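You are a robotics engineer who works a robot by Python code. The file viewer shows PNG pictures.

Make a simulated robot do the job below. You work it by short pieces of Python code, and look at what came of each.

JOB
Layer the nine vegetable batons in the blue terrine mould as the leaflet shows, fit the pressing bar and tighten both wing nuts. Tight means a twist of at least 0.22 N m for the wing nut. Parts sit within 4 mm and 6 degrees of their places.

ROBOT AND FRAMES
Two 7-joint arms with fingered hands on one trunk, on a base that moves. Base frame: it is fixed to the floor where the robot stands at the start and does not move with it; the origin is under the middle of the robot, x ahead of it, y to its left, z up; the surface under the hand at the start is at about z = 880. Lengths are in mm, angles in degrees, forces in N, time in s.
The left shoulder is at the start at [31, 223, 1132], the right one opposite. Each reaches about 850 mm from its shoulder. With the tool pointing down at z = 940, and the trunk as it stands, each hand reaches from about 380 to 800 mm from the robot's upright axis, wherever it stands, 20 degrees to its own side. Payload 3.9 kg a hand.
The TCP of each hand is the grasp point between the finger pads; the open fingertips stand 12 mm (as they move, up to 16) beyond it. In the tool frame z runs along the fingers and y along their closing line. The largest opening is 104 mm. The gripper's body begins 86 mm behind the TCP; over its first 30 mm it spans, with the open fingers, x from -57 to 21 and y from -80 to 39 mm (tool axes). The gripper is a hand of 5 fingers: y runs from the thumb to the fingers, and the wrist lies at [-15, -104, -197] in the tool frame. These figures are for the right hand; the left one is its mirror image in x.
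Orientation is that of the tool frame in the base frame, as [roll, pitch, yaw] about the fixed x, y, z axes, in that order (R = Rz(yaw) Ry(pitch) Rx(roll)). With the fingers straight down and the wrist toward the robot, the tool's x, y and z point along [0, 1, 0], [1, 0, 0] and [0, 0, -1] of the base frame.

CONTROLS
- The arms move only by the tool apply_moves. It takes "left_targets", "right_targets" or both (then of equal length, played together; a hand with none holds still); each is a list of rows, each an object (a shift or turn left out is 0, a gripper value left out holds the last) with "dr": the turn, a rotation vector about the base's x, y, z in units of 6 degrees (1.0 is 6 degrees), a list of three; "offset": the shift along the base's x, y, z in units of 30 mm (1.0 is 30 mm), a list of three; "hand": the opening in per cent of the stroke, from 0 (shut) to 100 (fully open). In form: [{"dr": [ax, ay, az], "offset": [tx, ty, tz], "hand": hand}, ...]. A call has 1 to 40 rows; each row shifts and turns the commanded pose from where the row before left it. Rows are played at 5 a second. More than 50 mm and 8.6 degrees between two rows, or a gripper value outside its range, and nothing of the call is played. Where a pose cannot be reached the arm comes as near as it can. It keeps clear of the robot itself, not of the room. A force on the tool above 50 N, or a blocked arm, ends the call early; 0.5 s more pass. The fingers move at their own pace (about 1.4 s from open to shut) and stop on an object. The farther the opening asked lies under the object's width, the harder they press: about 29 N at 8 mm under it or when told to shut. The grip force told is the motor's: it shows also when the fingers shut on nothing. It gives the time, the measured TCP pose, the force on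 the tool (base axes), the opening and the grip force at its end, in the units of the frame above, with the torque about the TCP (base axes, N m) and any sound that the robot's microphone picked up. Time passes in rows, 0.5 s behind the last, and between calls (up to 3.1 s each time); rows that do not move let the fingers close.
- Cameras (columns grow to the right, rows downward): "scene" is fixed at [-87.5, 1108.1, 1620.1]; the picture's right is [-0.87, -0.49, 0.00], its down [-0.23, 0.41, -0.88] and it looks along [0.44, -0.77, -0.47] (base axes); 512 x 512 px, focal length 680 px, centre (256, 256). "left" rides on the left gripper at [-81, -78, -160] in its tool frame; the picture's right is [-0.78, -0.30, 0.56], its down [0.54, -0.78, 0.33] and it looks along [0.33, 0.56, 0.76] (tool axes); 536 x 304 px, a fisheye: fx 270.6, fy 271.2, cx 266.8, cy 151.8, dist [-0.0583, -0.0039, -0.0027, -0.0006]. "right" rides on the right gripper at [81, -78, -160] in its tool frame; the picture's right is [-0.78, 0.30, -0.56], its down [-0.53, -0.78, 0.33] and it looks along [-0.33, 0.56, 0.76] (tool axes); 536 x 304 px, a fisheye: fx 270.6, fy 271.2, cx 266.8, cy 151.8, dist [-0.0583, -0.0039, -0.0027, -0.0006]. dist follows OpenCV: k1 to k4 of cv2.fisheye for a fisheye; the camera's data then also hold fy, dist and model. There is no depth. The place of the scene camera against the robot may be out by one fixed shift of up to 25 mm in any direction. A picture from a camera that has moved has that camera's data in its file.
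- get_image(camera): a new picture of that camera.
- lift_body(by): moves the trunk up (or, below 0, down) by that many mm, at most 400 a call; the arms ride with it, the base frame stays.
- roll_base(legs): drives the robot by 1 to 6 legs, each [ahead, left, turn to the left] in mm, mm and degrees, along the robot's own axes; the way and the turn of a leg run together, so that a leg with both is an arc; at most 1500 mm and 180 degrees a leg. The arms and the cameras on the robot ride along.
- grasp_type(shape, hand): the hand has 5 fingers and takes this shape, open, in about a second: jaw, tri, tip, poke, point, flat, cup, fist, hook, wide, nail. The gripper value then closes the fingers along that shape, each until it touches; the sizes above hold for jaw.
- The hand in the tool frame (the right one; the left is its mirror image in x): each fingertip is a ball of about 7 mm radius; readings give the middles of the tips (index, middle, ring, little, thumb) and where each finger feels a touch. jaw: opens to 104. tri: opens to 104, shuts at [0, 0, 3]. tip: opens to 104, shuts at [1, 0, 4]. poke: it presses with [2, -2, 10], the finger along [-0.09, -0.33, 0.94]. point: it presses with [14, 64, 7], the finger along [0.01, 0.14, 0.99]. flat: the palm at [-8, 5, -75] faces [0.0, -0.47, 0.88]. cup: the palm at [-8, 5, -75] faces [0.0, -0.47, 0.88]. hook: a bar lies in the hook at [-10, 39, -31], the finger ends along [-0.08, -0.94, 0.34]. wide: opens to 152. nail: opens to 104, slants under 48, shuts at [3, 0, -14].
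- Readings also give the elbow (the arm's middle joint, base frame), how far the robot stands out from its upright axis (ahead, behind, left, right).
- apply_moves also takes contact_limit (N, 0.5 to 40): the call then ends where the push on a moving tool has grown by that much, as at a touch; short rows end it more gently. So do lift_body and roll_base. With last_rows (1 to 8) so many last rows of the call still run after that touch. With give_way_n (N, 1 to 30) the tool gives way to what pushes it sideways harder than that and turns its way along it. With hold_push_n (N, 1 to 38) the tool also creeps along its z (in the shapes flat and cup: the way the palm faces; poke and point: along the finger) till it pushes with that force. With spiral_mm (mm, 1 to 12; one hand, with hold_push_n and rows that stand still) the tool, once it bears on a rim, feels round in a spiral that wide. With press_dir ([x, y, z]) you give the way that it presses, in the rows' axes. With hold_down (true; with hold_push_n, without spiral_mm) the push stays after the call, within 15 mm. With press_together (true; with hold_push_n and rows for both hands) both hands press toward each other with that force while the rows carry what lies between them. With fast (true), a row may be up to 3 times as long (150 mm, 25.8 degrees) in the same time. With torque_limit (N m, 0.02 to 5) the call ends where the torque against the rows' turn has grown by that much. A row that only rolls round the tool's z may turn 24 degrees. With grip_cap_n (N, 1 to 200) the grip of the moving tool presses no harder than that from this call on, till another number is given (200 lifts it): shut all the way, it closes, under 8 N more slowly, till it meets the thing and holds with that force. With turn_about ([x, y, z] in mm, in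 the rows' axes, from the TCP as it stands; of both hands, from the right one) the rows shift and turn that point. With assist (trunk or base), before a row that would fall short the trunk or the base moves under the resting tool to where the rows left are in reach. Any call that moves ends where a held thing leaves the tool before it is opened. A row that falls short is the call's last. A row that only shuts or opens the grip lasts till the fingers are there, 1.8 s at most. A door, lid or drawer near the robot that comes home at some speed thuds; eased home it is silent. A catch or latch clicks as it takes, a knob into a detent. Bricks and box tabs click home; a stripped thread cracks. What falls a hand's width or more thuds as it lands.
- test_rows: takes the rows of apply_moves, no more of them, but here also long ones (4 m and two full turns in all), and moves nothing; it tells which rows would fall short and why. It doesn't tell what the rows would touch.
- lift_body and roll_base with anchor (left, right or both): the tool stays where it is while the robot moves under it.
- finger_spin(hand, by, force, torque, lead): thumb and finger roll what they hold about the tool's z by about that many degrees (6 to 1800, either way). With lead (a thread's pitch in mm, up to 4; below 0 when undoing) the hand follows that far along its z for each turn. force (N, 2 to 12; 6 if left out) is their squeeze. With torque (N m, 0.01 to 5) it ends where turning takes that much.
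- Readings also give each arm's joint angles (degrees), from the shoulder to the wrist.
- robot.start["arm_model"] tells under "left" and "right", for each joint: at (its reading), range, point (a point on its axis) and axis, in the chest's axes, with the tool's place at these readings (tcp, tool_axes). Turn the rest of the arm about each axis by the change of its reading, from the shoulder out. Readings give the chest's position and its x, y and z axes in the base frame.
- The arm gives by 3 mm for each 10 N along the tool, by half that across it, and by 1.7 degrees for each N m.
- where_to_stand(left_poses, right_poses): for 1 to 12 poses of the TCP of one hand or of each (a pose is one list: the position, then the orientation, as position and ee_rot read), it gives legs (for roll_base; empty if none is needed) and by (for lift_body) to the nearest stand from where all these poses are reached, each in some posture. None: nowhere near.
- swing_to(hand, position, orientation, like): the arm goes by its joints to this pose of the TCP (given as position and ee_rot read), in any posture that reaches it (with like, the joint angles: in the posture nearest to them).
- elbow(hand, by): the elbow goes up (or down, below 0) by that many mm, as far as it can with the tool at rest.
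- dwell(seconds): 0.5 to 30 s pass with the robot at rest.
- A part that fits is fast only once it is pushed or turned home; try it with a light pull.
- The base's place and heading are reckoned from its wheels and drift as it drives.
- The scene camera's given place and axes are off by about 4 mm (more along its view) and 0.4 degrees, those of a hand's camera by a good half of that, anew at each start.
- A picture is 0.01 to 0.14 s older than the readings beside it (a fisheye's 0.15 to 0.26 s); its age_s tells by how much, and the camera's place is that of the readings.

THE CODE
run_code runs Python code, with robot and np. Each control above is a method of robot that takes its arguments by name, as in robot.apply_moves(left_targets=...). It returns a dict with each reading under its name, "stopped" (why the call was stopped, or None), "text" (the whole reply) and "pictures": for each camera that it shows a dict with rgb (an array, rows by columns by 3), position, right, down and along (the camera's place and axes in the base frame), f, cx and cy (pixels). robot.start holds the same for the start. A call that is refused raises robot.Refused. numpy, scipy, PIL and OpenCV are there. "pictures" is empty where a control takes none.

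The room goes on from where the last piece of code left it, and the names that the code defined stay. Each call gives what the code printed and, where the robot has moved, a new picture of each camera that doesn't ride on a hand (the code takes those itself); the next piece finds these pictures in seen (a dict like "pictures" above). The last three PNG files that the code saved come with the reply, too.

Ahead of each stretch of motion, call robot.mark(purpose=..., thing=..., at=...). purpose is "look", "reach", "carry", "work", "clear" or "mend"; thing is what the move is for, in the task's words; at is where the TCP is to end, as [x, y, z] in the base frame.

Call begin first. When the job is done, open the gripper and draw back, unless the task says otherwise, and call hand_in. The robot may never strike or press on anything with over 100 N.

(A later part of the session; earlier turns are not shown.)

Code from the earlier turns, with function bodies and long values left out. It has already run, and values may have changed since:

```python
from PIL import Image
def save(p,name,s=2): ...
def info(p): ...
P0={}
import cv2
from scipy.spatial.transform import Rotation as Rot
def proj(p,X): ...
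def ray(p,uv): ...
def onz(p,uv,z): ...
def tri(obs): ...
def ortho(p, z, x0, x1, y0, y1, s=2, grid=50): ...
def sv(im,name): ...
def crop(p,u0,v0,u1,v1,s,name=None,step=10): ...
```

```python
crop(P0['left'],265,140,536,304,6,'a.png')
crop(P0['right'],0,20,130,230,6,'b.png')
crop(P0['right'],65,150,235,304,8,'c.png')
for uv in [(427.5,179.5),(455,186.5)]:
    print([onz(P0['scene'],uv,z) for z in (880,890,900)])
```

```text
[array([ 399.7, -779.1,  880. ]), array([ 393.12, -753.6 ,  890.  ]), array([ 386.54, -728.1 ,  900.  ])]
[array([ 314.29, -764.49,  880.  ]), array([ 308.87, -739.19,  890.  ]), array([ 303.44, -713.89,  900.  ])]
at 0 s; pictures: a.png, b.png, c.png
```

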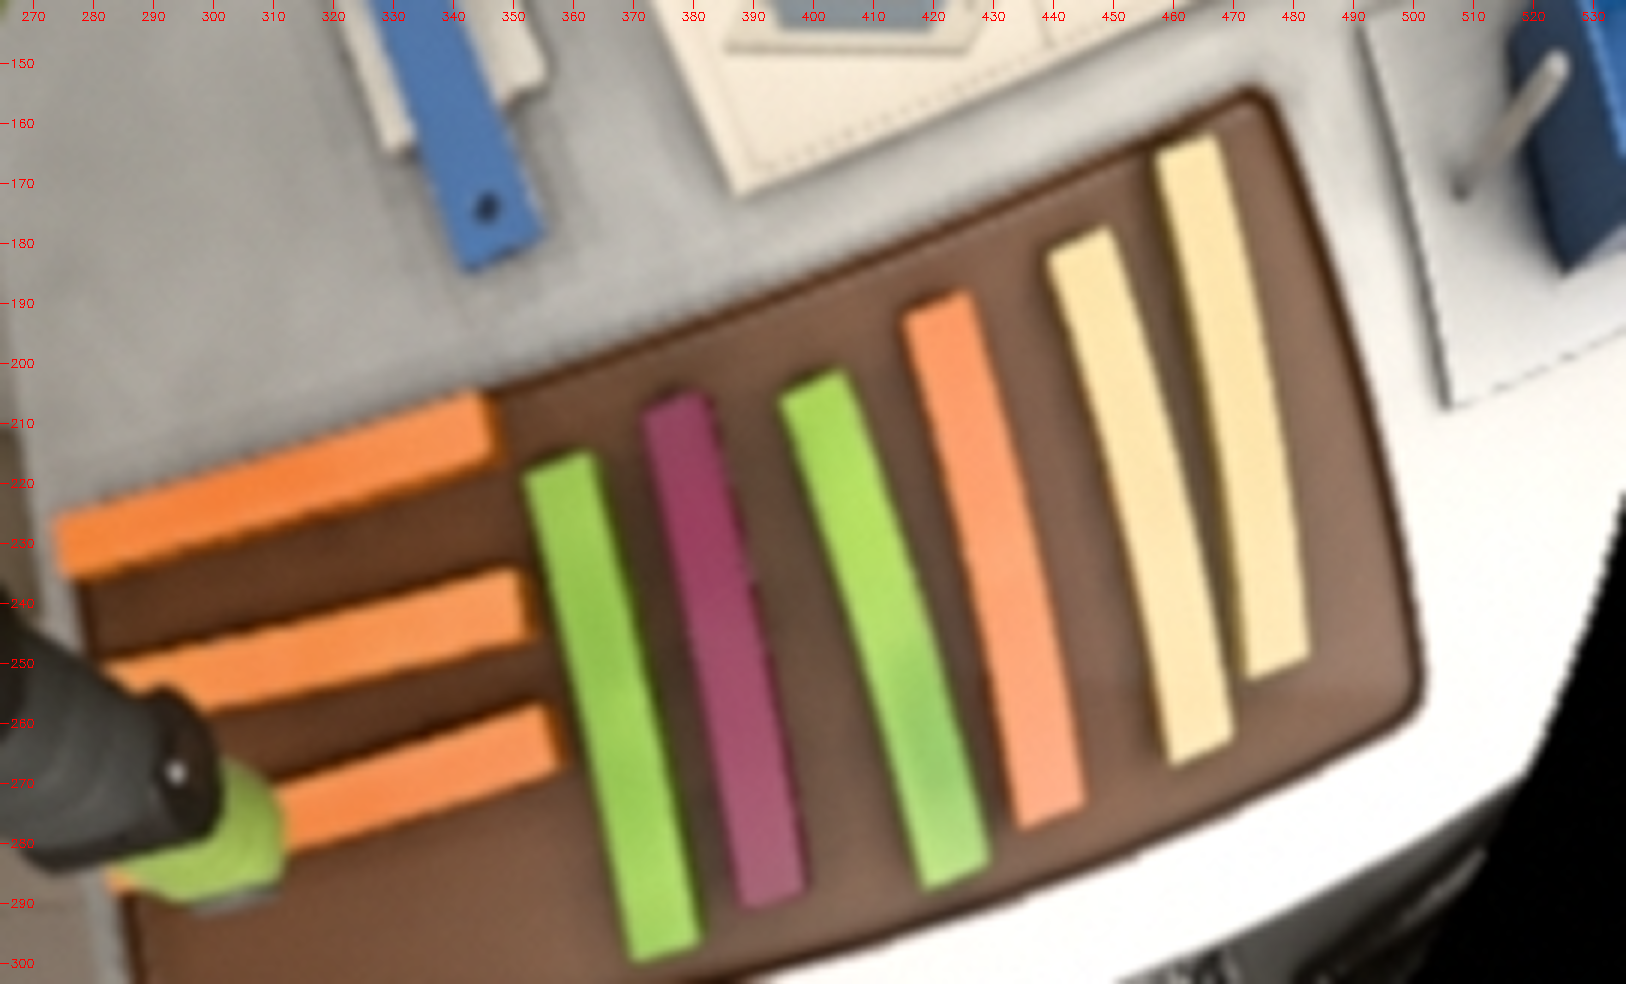

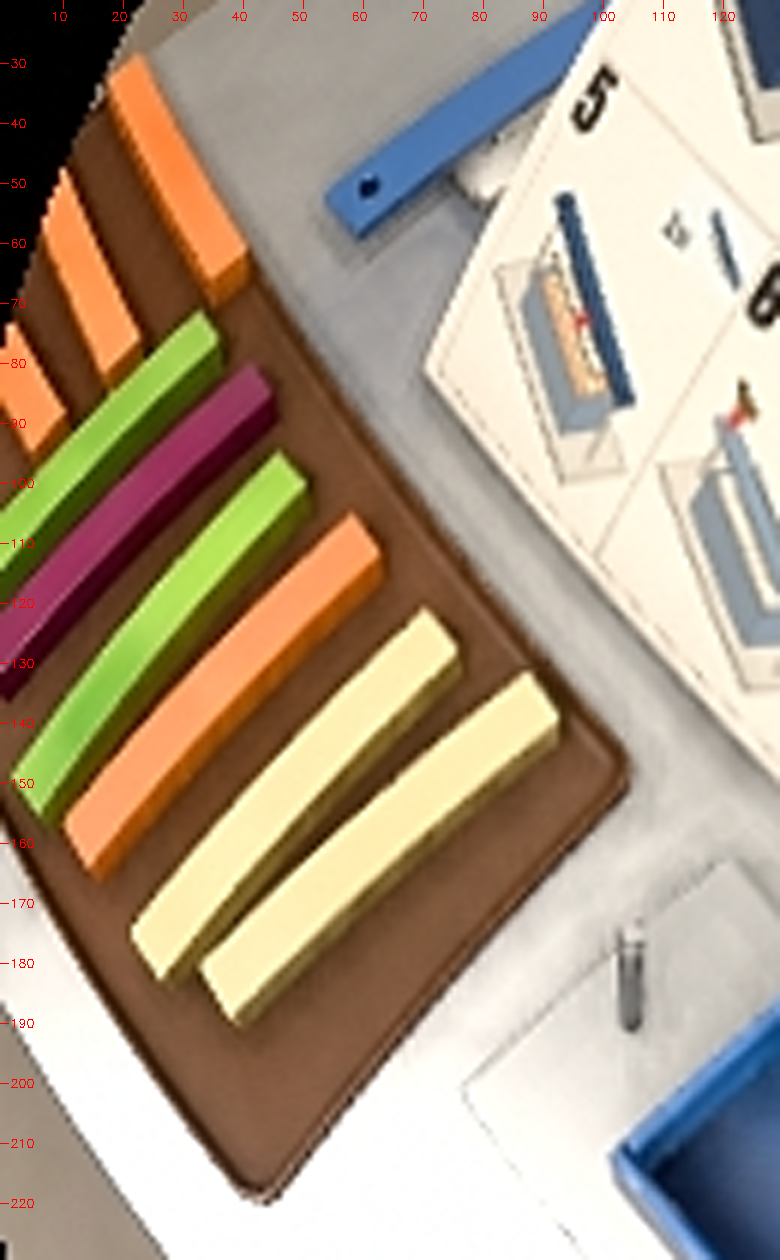

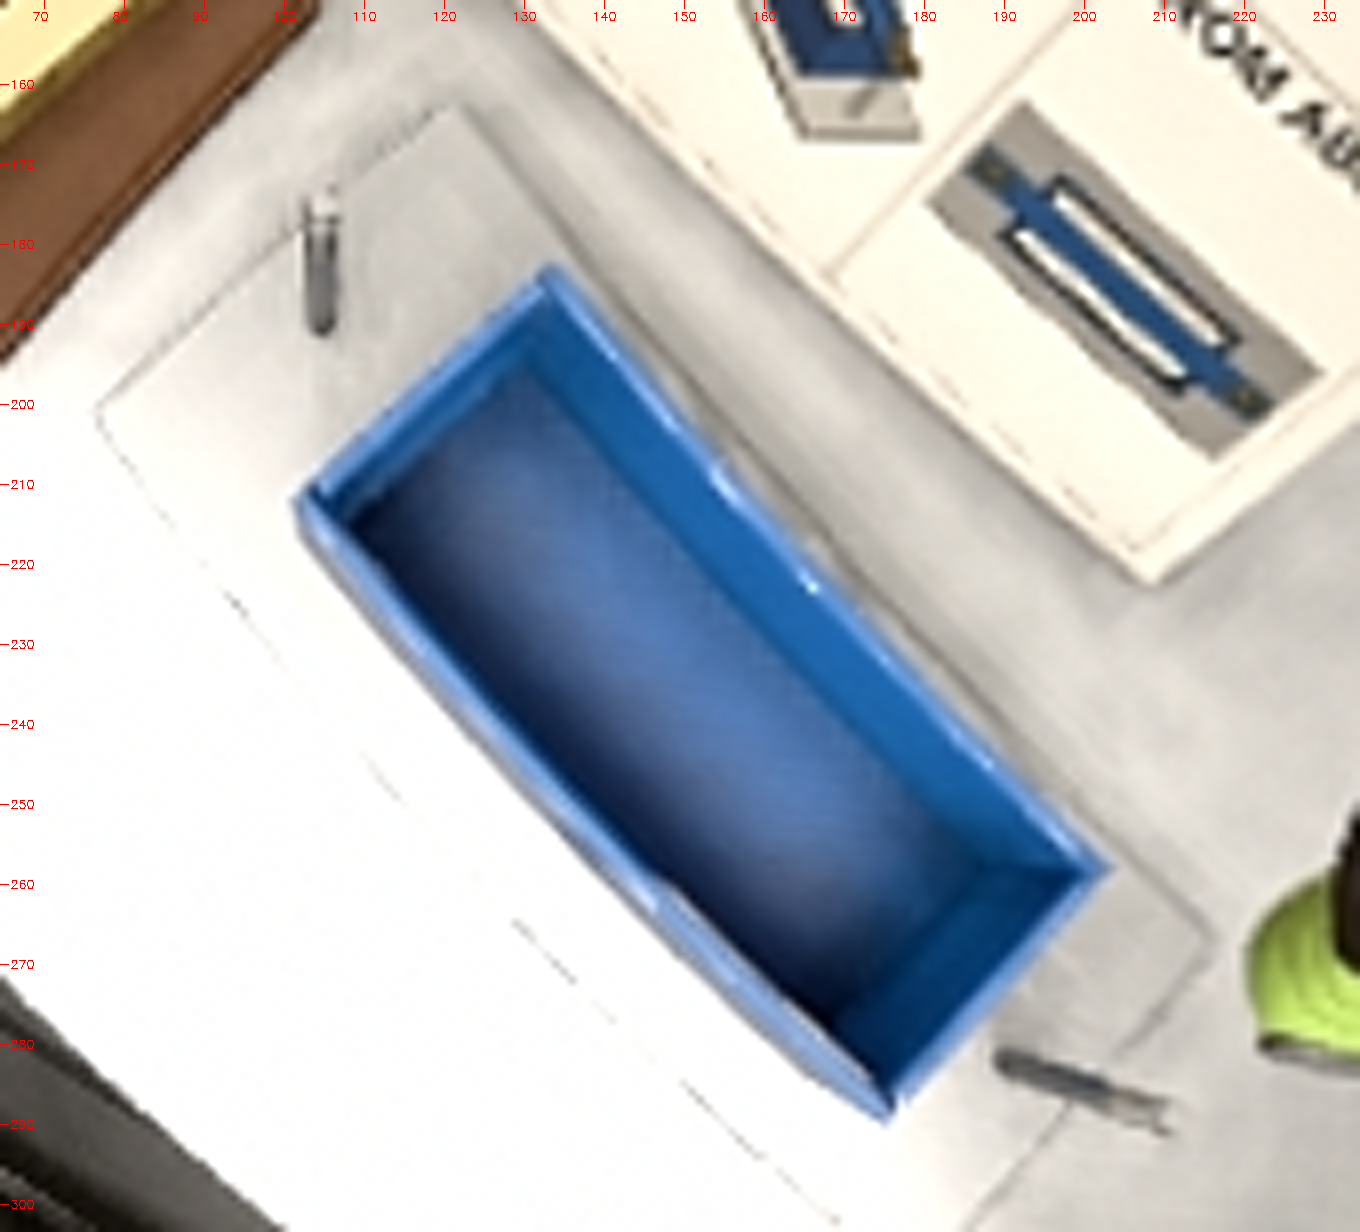

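```python
S,L,R=P0['scene'],P0['left'],P0['right']
pts={
'Y2 far-left':[(L,(457,165.3)),(R,(87.5,131.3))],
'Y2 far-right':[(L,(466.7,162)),(R,(92.8,138.8))],
'Y2 near-left':[(L,(472.4,252.8)),(R,(32.8,180.5))],
'Y2 near-right':[(L,(482.7,248.8)),(R,(39,190))],
'Y1 far-left':[(L,(439,181.8)),(R,(70.3,120.6))],
'Y1 far-right':[(L,(449.3,177.2)),(R,(76,127.8))],
'Y1 near-left':[(L,(459.8,267.4)),(R,(21,174.8))],
'Y1 near-right':[(L,(470.2,262.3)),(R,(26.5,183))],
'O far-left':[(L,(414.8,192.3)),(R,(58.3,105))],
'O near-left':[(L,(434.2,277.8)),(R,(10,157.3))],
'G2 far-left':[(L,(394.3,205.6)),(R,(46,94.5))],
'G1 far-left':[(L,(351.8,218.5)),(R,(33.2,71))],
'barhole':[(L,(345.7,174.2)),(R,(61,50.6))],
'leafcorner':[(L,(387.7,172.4)),(R,(70,81.5))],
'plate nl':[(L,(505.8,207.8)),(R,(76.3,201))],
'stud1 base':[(L,(508,171.5)),(R,(104.7,190))],
'stud1 top':[(L,(524,150)),(R,(104.5,175))],
'traycorner':[(L,(474,154)),(R,(103.5,147))],
}
for k,o in pts.items(): print(k,*tri(o))
print('scene')
print('barhole',tri(pts['barhole']+[(S,(150,334.6))]))
print('G1',tri(pts['G1 far-left']+[(S,(177,356.3))]))
print('leaf',tri(pts['leafcorner']+[(S,(185.5,332.5))]))
print('stud1top',tri(pts['stud1 top']+[(S,(299,254.7))]))
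print('stud2top',tri([(R,(210,289)),(S,(373.7,222))]))
for a,b in [((133.3,182.3),(301,257.3)),((101.3,212),(323.3,269.3)),((203.5,258),(350,234.5)),((175.3,289.8),(375.8,246.3))]:
    print('mould',tri([(R,a),(S,b)]))
```

```text
Y2 far-left [499.01 120.83 917.85] [np.float64(1.7), np.float64(1.7)]
Y2 far-right [492.8  102.73 919.91] [np.float64(1.9), np.float64(1.9)]
Y2 near-left [360.11 164.88 915.78] [np.float64(2.0), np.float64(2.0)]
Y2 near-right [354.29 145.06 913.06] [np.float64(2.4), np.float64(2.4)]
Y1 far-left [494.5  163.68 918.95] [np.float64(1.5), np.float64(1.5)]
Y1 far-right [490.25 144.18 919.68] [np.float64(1.5), np.float64(1.5)]
Y1 near-left [351.78 193.68 916.89] [np.float64(2.0), np.float64(2.0)]
Y1 near-right [348.07 174.37 916.3 ] [np.float64(1.8), np.float64(1.8)]
O far-left [503.64 208.28 917.81] [np.float64(1.4), np.float64(1.4)]
O near-left [360.39 238.74 913.97] [np.float64(1.6), np.float64(1.6)]
G2 far-left [503.21 248.92 918.88] [np.float64(1.2), np.float64(1.2)]
G1 far-left [522.27 322.82 917.79] [np.float64(1.4), np.float64(1.4)]
barhole [594.83 297.1  926.55] [np.float64(1.5), np.float64(1.5)]
leafcorner [564.61 232.   901.14] [np.float64(1.6), np.float64(1.6)]
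plate nl [383.84  72.07 903.34] [np.float64(2.2), np.float64(2.2)]
stud1 base [431.49  34.75 905.2 ] [np.float64(2.1), np.float64(2.1)]
stud1 top [ 432.18   34.9  1007.24] [np.float64(1.3), np.float64(1.3)]
traycorner [497.1   78.64 907.18] [np.float64(1.2), np.float64(1.2)]
scene
barhole (array([598.62, 301.95, 911.46]), [np.float64(2.5), np.float64(6.2), np.float64(6.2)])
G1 (array([522.51, 326.78, 905.33]), [np.float64(1.8), np.float64(6.2), np.float64(7.0)])
leaf (array([567.33, 234.86, 886.27]), [np.float64(2.6), np.float64(6.1), np.float64(5.8)])
stud1top (array([430.65,  32.52, 996.6 ]), [np.float64(2.8), np.float64(6.1), np.float64(6.4)])
stud2top (array([ 356.63, -183.07,  993.14]), [np.float64(5.6), np.float64(5.6)])
mould (array([450.11,  -9.33, 965.88]), [np.float64(9.7), np.float64(9.7)])
mould (array([385.01,  14.35, 964.57]), [np.float64(5.7), np.float64(5.7)])
mould (array([ 403.  , -166.24,  959.74]), [np.float64(5.9), np.float64(5.9)])
mould (array([ 332.93, -142.83,  957.66]), [np.float64(5.1), np.float64(5.1)])
at 0 s; pictures: none, as the robot has not moved
```

```python
ST=dict(robot.start)
def RM(rpy): return Rot.from_euler('xyz',rpy,degrees=True)
def down(yaw): return RM([180,0,yaw])
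def pose(h): return np.array(ST[h+'_position'],float),RM(ST[h+'_ee_rot'])
def upd(r,show=True,hands=('left','right')):
    for k,v in r.items():
        if k not in('pictures','text'): ST[k]=v
    if show:
        print('t',r.get('time'),'stopped:',r.get('stopped'))
        for h in hands:
            if h+'_position' in r:
                print(' ',h,r[h+'_position'],r[h+'_ee_rot'],'F',r.get(h+'_force'),'M',r.get(h+'_moment'),'gap',r.get(h+'_finger_gap'),'grip',r.get(h+'_gripper_force'))
        known=('_position','_ee_rot','_force','_moment','_finger_gap','_shape','_fingertips','_joint angles','_elbow')
        for k,v in r.items():
            if k not in('pictures','text','time','stopped','trunk travel left (down, up)','robot x, y, heading','stands out','chest position','chest axes') and not k.endswith(known): print('  ',k,v)
    return r
def torows(p0,R0,ps,Rs,hs=None):
    rows=[]
    for i,(p,Q) in enumerate(zip(ps,Rs)):
        row={'offset':[float(x) for x in (np.asarray(p)-p0)/30],'dr':[float(x) for x in (Q*R0.inv()).as_rotvec(degrees=True)/6]}
        if hs is not None and hs[i] is not None: row['hand']=float(hs[i])
        rows.append(row); p0=np.asarray(p,float); R0=Q
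    return rows
def test(h,wps):
    p0,R0=pose(h)
    r=robot.test_rows(**{h+'_targets':torows(p0,R0,[w[0] for w in wps],[w[1] for w in wps])})
    print(h,r['text'])
test('left',[([455,425,1000],down(86)),([455,425,912],down(86)),([455,425,1050],down(86)),([395,-75,1050],down(71)),([395,-75,940],down(71))])
test('left',[([430,130,1000],down(-15)),([430,130,912],down(-15))])
test('left',[([450,330,1000],down(-10)),([450,330,912],down(-10))])
test('left',[([715,285,1000],down(-8)),([715,285,920],down(-8))])
test('right',[([432,-295,1030],down(135))])
test('right',[([390,-745,1000],down(45)),([390,-745,905],down(45)),([307,-735,905],down(45))])
test('right',[([432,35,1050],down(100)),([432,35,1010],down(100)),([357,-183,1010],down(90))])
```

```text
left every row is in reach
left fingertips at the last pose, as now bent (base frame): [[447.0, -100.0, 938.0], [453.0, -85.0, 937.0], [460.0, -69.0, 941.0], [462.0, -54.0, 960.0], [338.0, -57.0, 939.0]]
left every row is in reach
left fingertips at the last pose, as now bent (base frame): [[408.0, 75.0, 910.0], [424.0, 69.0, 909.0], [441.0, 64.0, 913.0], [456.0, 63.0, 932.0], [444.0, 186.0, 911.0]]
left every row is in reach
left fingertips at the last pose, as now bent (base frame): [[433.0, 273.0, 910.0], [450.0, 269.0, 909.0], [466.0, 265.0, 913.0], [482.0, 266.0, 932.0], [459.0, 387.0, 911.0]]
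left left hand would fall short: row 1, 2 (row 1: the arm is stretched; short by 87.0 mm and 29.0 degrees; no clear posture reaches the last pose from here; it does with the base 200.0 mm ahead and 0.0 to the left; with assist the robot looks for a place from which the rows are in reach)
left fingertips at the last pose, as now bent (base frame): [[700.0, 228.0, 918.0], [717.0, 224.0, 917.0], [733.0, 221.0, 921.0], [749.0, 222.0, 940.0], [722.0, 343.0, 919.0]]
right every row is in reach
right fingertips at the last pose, as now bent (base frame): [[468.0, -250.0, 1028.0], [481.0, -262.0, 1027.0], [493.0, -274.0, 1031.0], [502.0, -286.0, 1050.0], [390.0, -337.0, 1030.0]]
right every row is in reach
right fingertips at the last pose, as now bent (base frame): [[352.0, -772.0, 903.0], [341.0, -785.0, 902.0], [329.0, -797.0, 906.0], [317.0, -806.0, 925.0], [265.0, -694.0, 905.0]]
right every row is in reach
right fingertips at the last pose, as now bent (base frame): [[415.0, -178.0, 1008.0], [416.0, -195.0, 1007.0], [416.0, -212.0, 1011.0], [414.0, -227.0, 1030.0], [298.0, -184.0, 1010.0]]
at 0 s; pictures: scene
```

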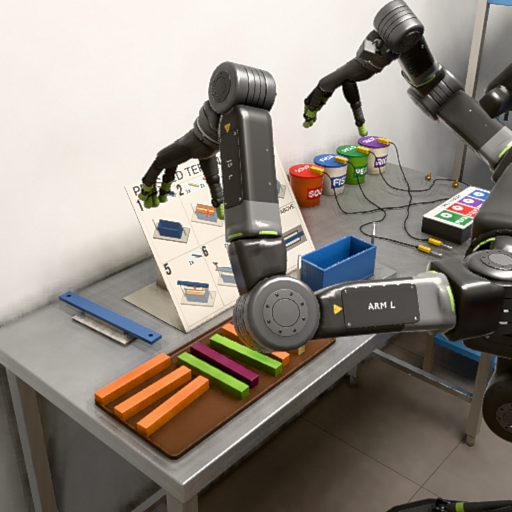

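```python
from scipy.spatial.transform import Slerp
from scipy.interpolate import PchipInterpolator
def plan(p0,R0,wps,v=40.,w=7.5,n=None,h0=None,ease=True):
    """wps: list of (p,R[,hand]); smooth path, returns ps,Rs,hs"""
    P=np.array([p0]+[np.asarray(x[0],float) for x in wps]); Q=[R0]+[x[1] for x in wps]
    cost=[max(np.linalg.norm(P[i+1]-P[i])/v,np.degrees((Q[i+1]*Q[i].inv()).magnitude())/w,0.3) for i in range(len(wps))]
    T=np.r_[0,np.cumsum(cost)]
    fp=PchipInterpolator(T,P) if len(wps)>1 else (lambda t:P[0]+(P[1]-P[0])*t/T[1])
    sl=Slerp(T,Rot.concatenate(Q))
    H=[h0]+[x[2] if len(x)>2 else None for x in wps]
    N=n or max(1,int(np.ceil(T[-1]))+(1 if ease and T[-1]>1.5 else 0))
    while True:
        wts=np.ones(N)
        if ease and N>=3: wts[0]=0.55; wts[-1]=0.45
        ts=np.minimum(np.cumsum(wts)/wts.sum()*T[-1],T[-1])
        ps=[fp(t) for t in ts]; Rs=[sl(t) for t in ts]
        pp=[p0]+ps; RR=[R0]+Rs
        if n or (max(np.linalg.norm(pp[i+1]-pp[i]) for i in range(N))<49.5 and max(np.degrees((RR[i+1]*RR[i].inv()).magnitude()) for i in range(N))<8.5): break
        N+=1
    hs=[]
    for t in ts:
        k=min(int(np.searchsorted(T,t-1e-9)),len(wps)); hs.append(H[max(k,1)])
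    return ps,Rs,hs
def go(left=None,right=None,v=40.,w=7.5,show=True,dry=False,**kw):
    d={h:x for h,x in(('left',left),('right',right)) if x}
    pl={h:plan(*pose(h),x,v,w) for h,x in d.items()}
    N=max(len(p[0]) for p in pl.values())
    pl={h:(pl[h] if len(pl[h][0])==N else plan(*pose(h),x,v,w,n=N)) for h,x in d.items()}
    a={h+'_targets':torows(*pose(h),*pl[h]) for h in d}
    if dry:
        print(N,robot.test_rows(**a)['text']); return
    return upd(robot.apply_moves(**a,**kw),show,hands=tuple(d))
PICS=[]
def snap(*cams):
    out=[]
    for c in cams:
        p=robot.get_image(camera=c)['pictures'][c]; p=dict(p); p['cam']=c; p['id']=len(PICS)
        if c!='scene': p['tcp']=pose(c)
        PICS.append(p); out.append(p)
    return out if len(out)>1 else out[0]
for c in ['scene','left','right']:
    p=dict(P0[c]); p['cam']=c; p['id']=len(PICS)
    if c!='scene': p['tcp']=pose(c)
    PICS.append(p)
robot.mark(purpose='reach',thing='orange baton',at=[457,425,1040])
r=upd(robot.grasp_type(shape='tri',hand='left'),hands=('left',)); print(r['left_fingertips'])
r=go(left=[([457,425,1040],down(86),34)],right=[([432,-295,1050],down(135))])
print(r['text'])
l,rr,s=snap('left','right','scene')
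save(l,'a.png',3);save(rr,'b.png',3);save(s,'c.png',2)
```

```text
t 0.9 stopped: None
  left [488.8, 314.9, 1197.5] [-179.9, 0.1, 90.0] F [-0.5, -0.1, 0.4] M [-0.01, 0.01, -0.02] gap 102.0 grip 0.1
[[-8.0, 58.3, 2.6], [9.0, 58.0, 3.9], [25.4, -6.9, -49.8], [36.4, -9.0, -55.0], [0.4, -59.4, 2.3]]
t 3.9 stopped: None
  left [457.0, 425.6, 1042.2] [180.0, 0.0, 86.0] F [-0.1, -0.8, -0.5] M [0.02, 0.0, 0.01] gap 36.0 grip 0.0
  right [429.9, -296.8, 1052.3] [-179.9, -0.3, 134.8] F [-0.3, 0.0, -0.8] M [-0.04, -0.02, -0.03] gap 103.9 grip 0.0
   left joints allow a turn about the tool's z of [140.0, -160.0]
   right joints allow a turn about the tool's z of [180.0, -160.0]
time: 3.9
left_position: [457.0, 425.6, 1042.2]
left_ee_rot: [180.0, 0.0, 86.0]
left_force: [-0.1, -0.8, -0.5]
left_moment: [0.02, 0.0, 0.01]
left_finger_gap: 36.0
left_gripper_force: 0.0
left_shape: tri
left_fingertips: [[-8.7, 23.9, 4.0], [9.4, 23.7, 2.5], [25.0, -7.2, -54.7], [36.3, -8.2, -61.9], [-0.7, -24.9, 2.8]]
left_joint angles: [69.6, 81.7, -43.3, 107.2, 80.8, -77.7, 19.5]
left_elbow: [91.4, 544.4, 1120.5]
right_position: [429.9, -296.8, 1052.3]
right_ee_rot: [-179.9, -0.3, 134.8]
right_force: [-0.3, 0.0, -0.8]
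right_moment: [-0.04, -0.02, -0.03]
right_finger_gap: 103.9
right_gripper_force: 0.0
right_shape: jaw
right_fingertips: [[5.8, 58.0, 2.9], [-11.4, 58.4, 4.5], [-28.7, 59.2, 0.1], [-42.6, 57.0, -19.0], [0.2, -58.8, 2.3]]
right_joint angles: [84.8, 74.2, -56.9, 111.1, 101.4, -76.8, -6.8]
right_elbow: [136.1, -533.5, 1128.2]
left joints allow a turn about the tool's z of: [140.0, -160.0]
right joints allow a turn about the tool's z of: [180.0, -160.0]
trunk travel left (down, up): [-250.0, 141.0]
robot x, y, heading: [-0.7, 1.5, 0.1]
stands out: [520.0, 393.0, 612.0, 606.0]
chest position: [-9.7, -0.6, 1136.5]
chest axes: [[0.9975, 0.0, -0.0714], [0.0, 1.0, -0.0003], [0.0714, 0.0003, 0.9975]]
at 4 s; pictures: scene, a.png, b.png, c.png
```

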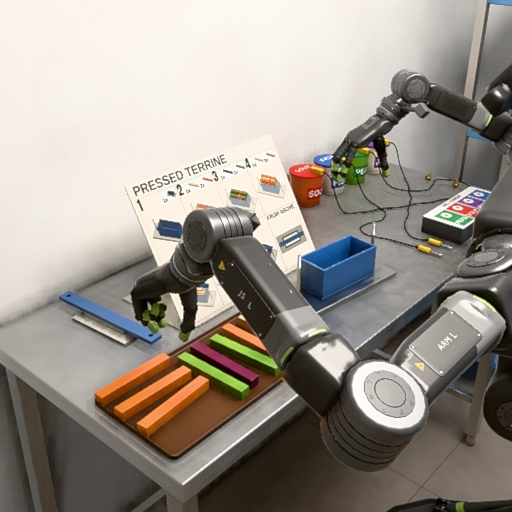

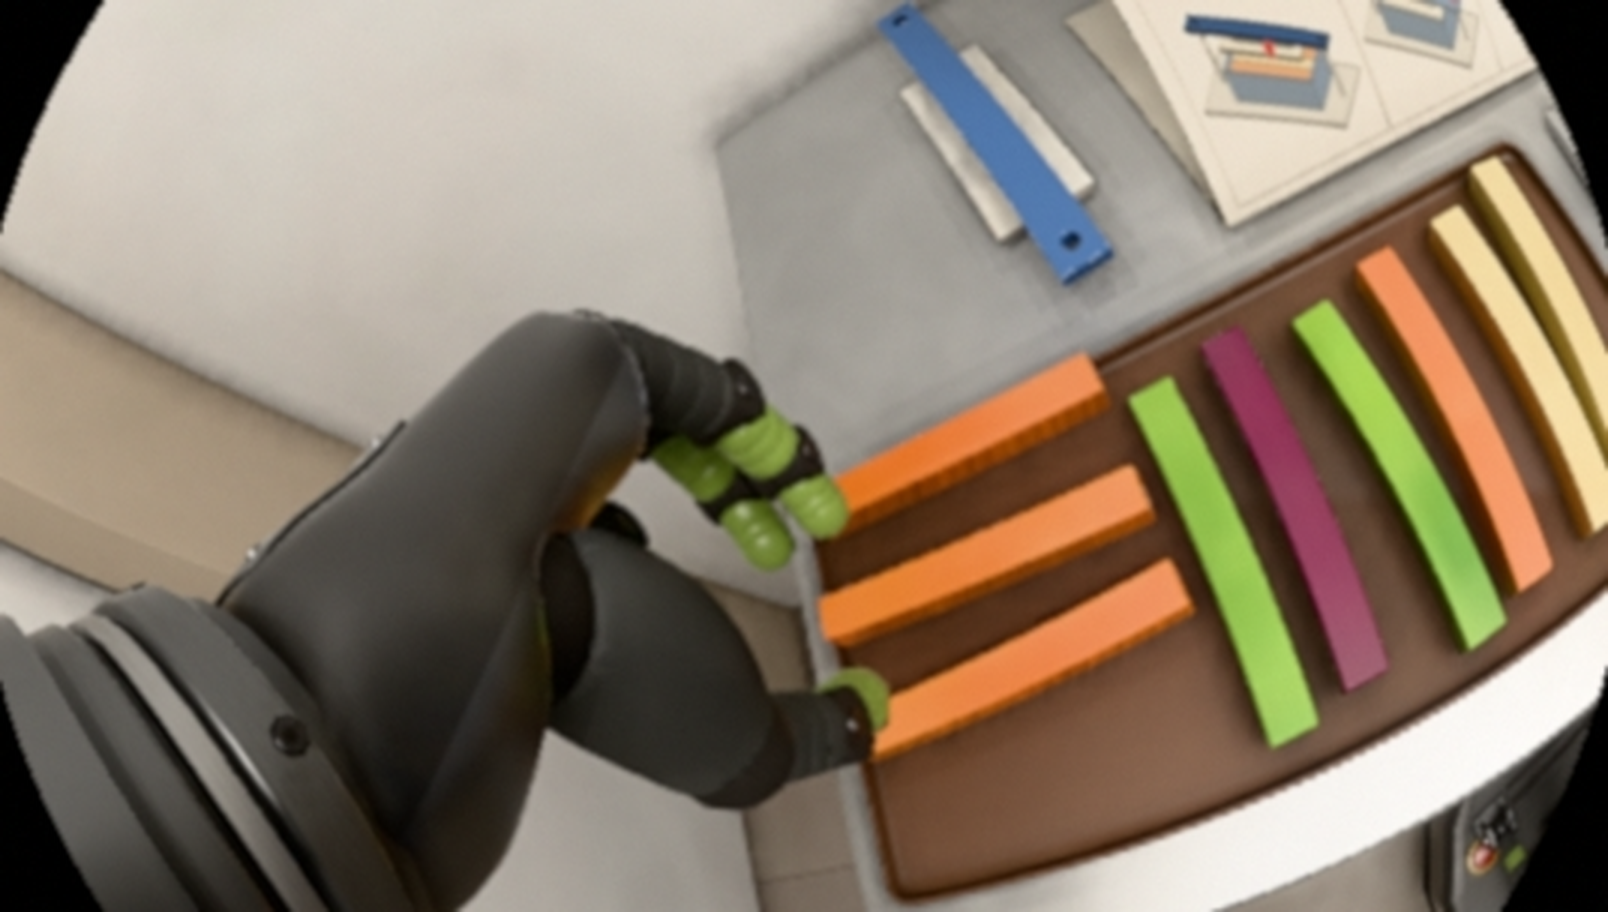

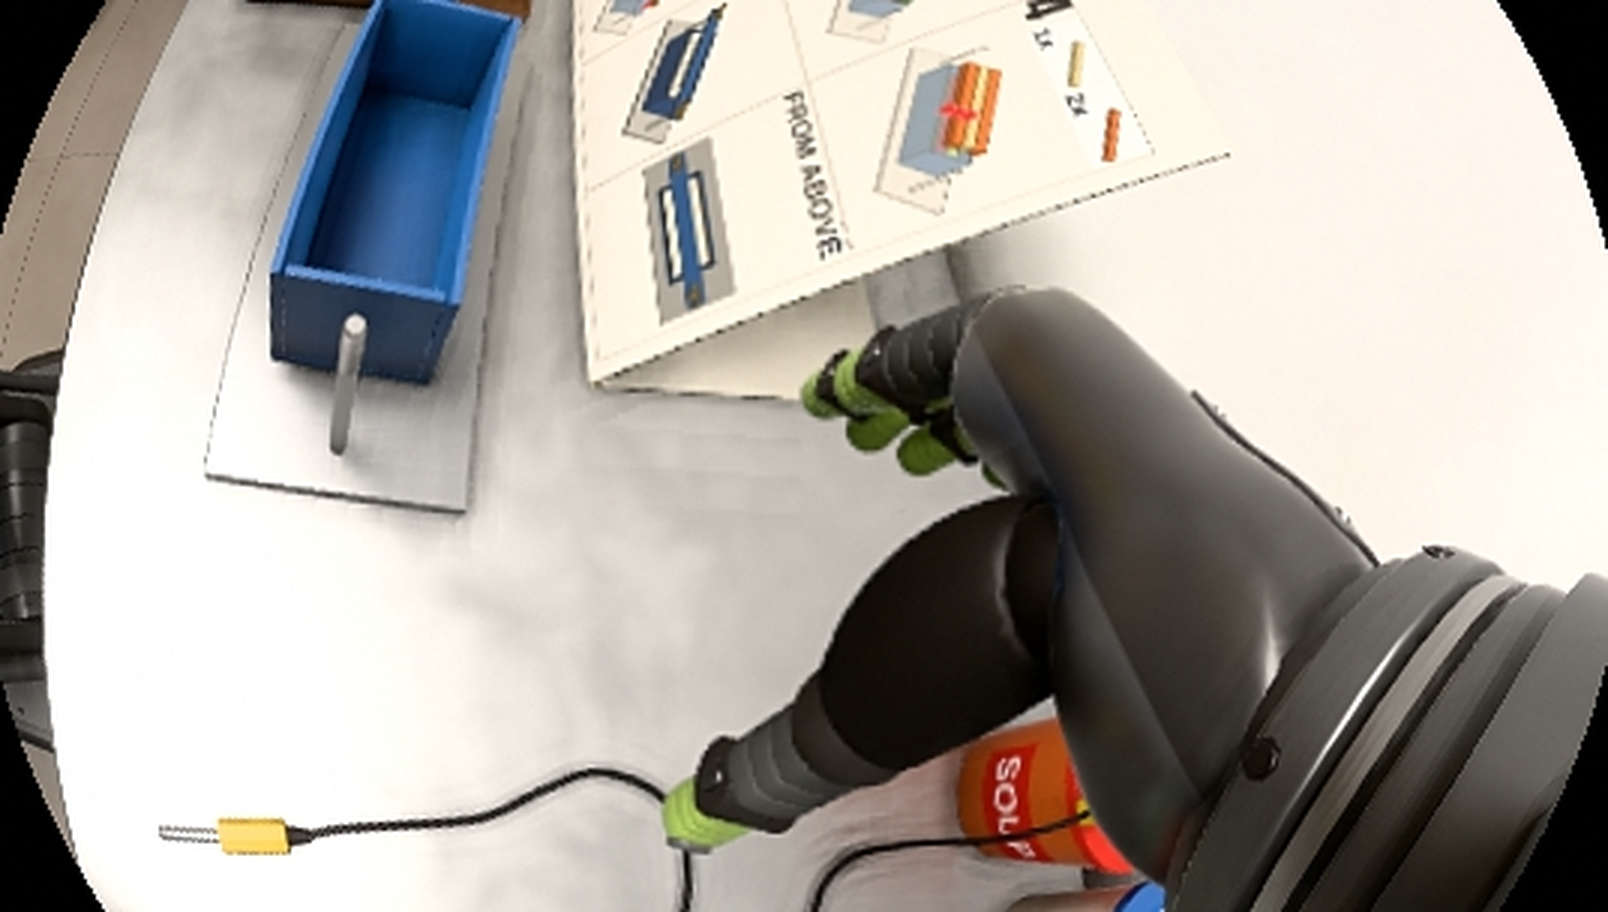

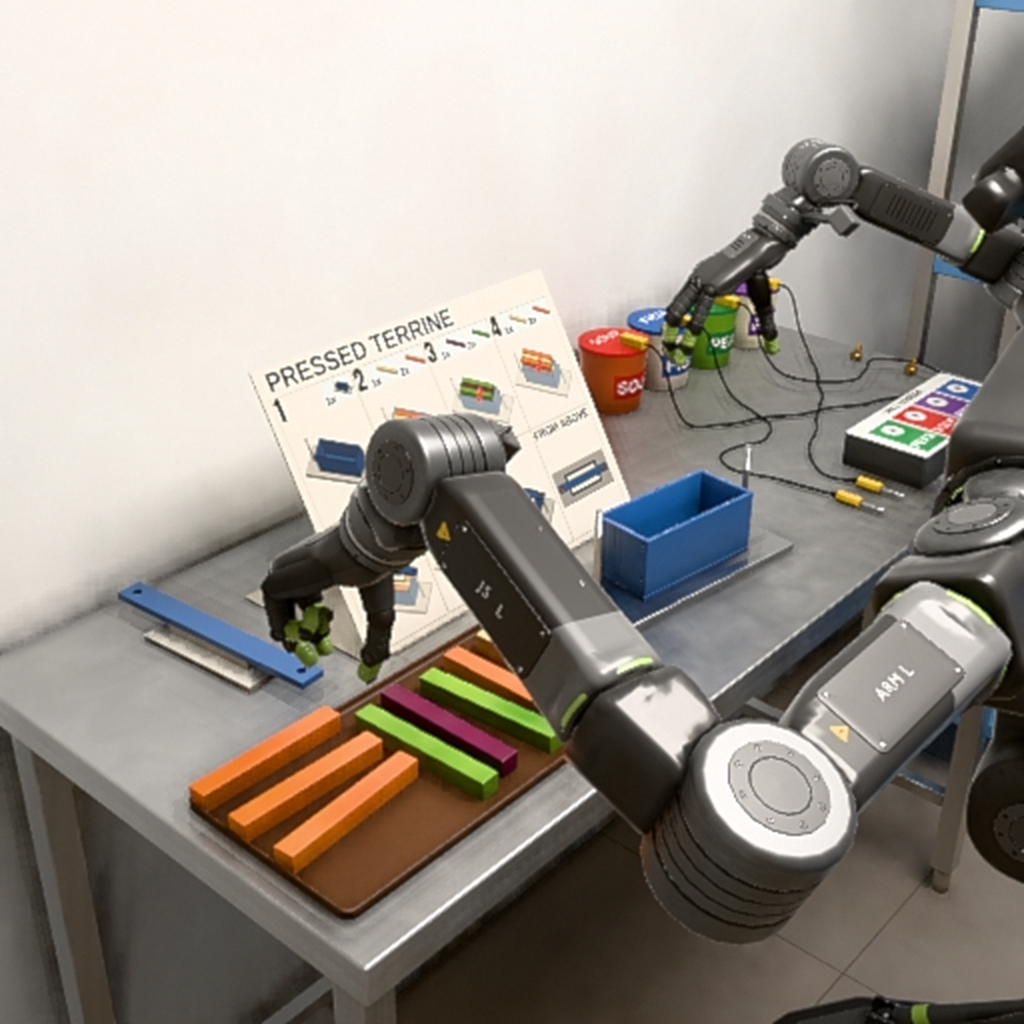

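```python
from scipy.ndimage import map_coordinates, gaussian_filter
PR={}  # name -> value
SIG={} # name -> (prior mean, sigma)
def setp(n,v,s=None):
    PR[n]=float(v)
    if s: SIG[n]=(float(v),s)
for c,(st,sr) in {'left':(2,0.25),'right':(2,0.25),'scene':(15,0.4)}.items():
    for i in range(3): setp(f'{c}_t{i}',0,st); setp(f'{c}_r{i}',0,sr)
def cam(p,P=None):
    P=P or PR; c=p['cam']; q=dict(p)
    A=np.stack([p['right'],p['down'],p['along']],1)
    U,_,Vt=np.linalg.svd(A); A=U@Vt
    t=np.array([P[f'{c}_t{i}'] for i in range(3)]); r=np.array([P[f'{c}_r{i}'] for i in range(3)])
    k=f"p{p['id']}_"
    if k+'t0' in P:
        t=t+np.array([P[k+f't{i}'] for i in range(3)]); r=r+np.array([P[k+f'r{i}'] for i in range(3)])
    q['position']=p['position']+A@t; A=A@Rot.from_rotvec(np.radians(r)).as_matrix()
    q['right'],q['down'],q['along']=A.T
    return q
# batons: yaw = direction of the long axis
init={'O1':(560,402,78),'O2':(509,415,77),'O3':(457,424,85),'G1':(448,326,-10),'P':(447,291,-11.5),'G2':(430,248,-7),'O4':(431,213,-12),'Y1':(422,167,-11.5),'Y2':(427,133,-17)}
for k,(x,y,a) in init.items(): setp(k+'_x',x,20); setp(k+'_y',y,20); setp(k+'_a',a,10)
setp('bL',146,10);setp('bW',20,5);setp('bH',20,5);setp('btop',917,20)
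setp('m_x',395,20);setp('m_y',-72,20);setp('m_a',71,10);setp('mL',160,10);setp('mW',70,10);setp('mt',3,2);setp('mtop',970,20);setp('pz',903,20);setp('mfl',906,20)
setp('pL',270,30);setp('pW',112,20);setp('sD',115,10);setp('stop',1005,20);setp('sr',3,1)
setp('B_x',705,30);setp('B_y',282,20);setp('B_a',-7.5,10);setp('BL',250,20);setp('BW',28,5);setp('Btop',926,20);setp('BT',6,2)
setp('WL',146,20);setp('WW',58,10);setp('Wtop',902,20)
def fr(x,y,a,z=0):
    return np.array([x,y,z],float),Rot.from_euler('z',a,degrees=True).as_matrix()
def rect(F,l,w,z):
    o,M=F; c=[o+M@np.array(v) for v in([l/2,w/2,z],[-l/2,w/2,z],[-l/2,-w/2,z],[l/2,-w/2,z])]
    return [(c[i],c[(i+1)%4]) for i in range(4)]
def verts(F,l,w,z0,z1):
    return [(a[0],b[0]) for a,b in zip(rect(F,l,w,z0),rect(F,l,w,z1))]
def box(F,lo,hi): return (F[0],F[1],np.array(lo,float),np.array(hi,float))
def obj_edges(name,P,cpos):
    if name in init:
        F=fr(P[name+'_x'],P[name+'_y'],P[name+'_a']); l,w,h,z=P['bL'],P['bW'],P['bH'],P['btop']
        return rect(F,l,w,z),[box(F,[-l/2,-w/2,z-h],[l/2,w/2,z])]
    if name=='mould':
        F=fr(P['m_x'],P['m_y'],P['m_a']); l,w,t,z=P['mL'],P['mW'],P['mt'],P['mtop']
        E=rect(F,l,w,z)+rect(F,l-2*t,w-2*t,z)+verts(F,l,w,P['pz'],z)+rect(F,l,w,P['pz'])+rect(F,P['pL'],P['pW'],P['pz'])
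        for sg in(1,-1):
            c=F[0]+F[1]@np.array([sg*P['sD'],0,0]); d=c-cpos; n=np.array([-d[1],d[0],0]); n/=np.linalg.norm(n)
            for s2 in(1,-1): E.append((c+s2*n*P['sr']+[0,0,P['pz']+3],c+s2*n*P['sr']+[0,0,P['stop']-3]))
        E+=rect(F,l-2*t,w-2*t,P['mfl'])
        B=[box(F,[-l/2,w/2-t,P['pz']],[l/2,w/2,z]),box(F,[-l/2,-w/2,P['pz']],[l/2,-w/2+t,z]),box(F,[l/2-t,-w/2,P['pz']],[l/2,w/2,z]),box(F,[-l/2,-w/2,P['pz']],[-l/2+t,w/2,z])]
        return E,B
    if name=='bar':
        F=fr(P['B_x'],P['B_y'],P['B_a']); l,w,z=P['BL'],P['BW'],P['Btop']
        return rect(F,l,w,z)+rect(F,l,w,z-P['BT'])+rect(F,P['WL'],P['WW'],P['Wtop']),[box(F,[-l/2,-w/2,z-P['BT']],[l/2,w/2,z]),box(F,[-P['WL']/2,-P['WW']/2,P['Wtop']-4],[P['WL']/2,P['WW']/2,P['Wtop']])]
    return EXTRA[name](P,cpos)
EXTRA={}
def visible(X,cpos,boxes):
    ok=np.ones(len(X),bool)
    for o,M,lo,hi in boxes:
        a=(X-o)@M; b=(cpos-o)@M; d=b-a; d[np.abs(d)<1e-9]=1e-9
        t1=(lo+.15-a)/d; t2=(hi-.15-a)/d
        tn=np.minimum(t1,t2).max(1); tf=np.maximum(t1,t2).min(1)
        ok&=~((tf>tn)&(tf>0)&(tn<1))
    return ok
def overlay(p,names,s=4,roi=None,name=None,P=None,col=(255,255,0)):
    P=P or PR; q=cam(p,P); H,W=p['rgb'].shape[:2]; u0,v0,u1,v1=roi or (0,0,W,H)
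    im=crop(p,u0,v0,u1,v1,s,step=20)
    EB=[obj_edges(n,P,q['position']) for n in names]; boxes=sum([b for e,b in EB],[])
    for E,_ in EB:
        for a,b in E:
            n=max(4,int(np.linalg.norm(b-a)/2.5)); X=a+np.linspace(0,1,n)[:,None]*(b-a); X=X[visible(X,q['position'],boxes)]
            for u,v in proj(q,X): cv2.circle(im,(int((u-u0+.5)*s),int((v-v0+.5)*s)),1,col,-1)
    if name: sv(im,name)
    return im
ALL=list(init)+['mould','bar']
overlay(PICS[3],ALL,5,(260,0,536,270),'a.png'); overlay(PICS[4],['mould'],6,(50,0,200,185),'b.png'); overlay(PICS[5],ALL,4,(50,200,410,460),'c.png')
```

```text
at 4 s; pictures: a.png, b.png, c.png
```

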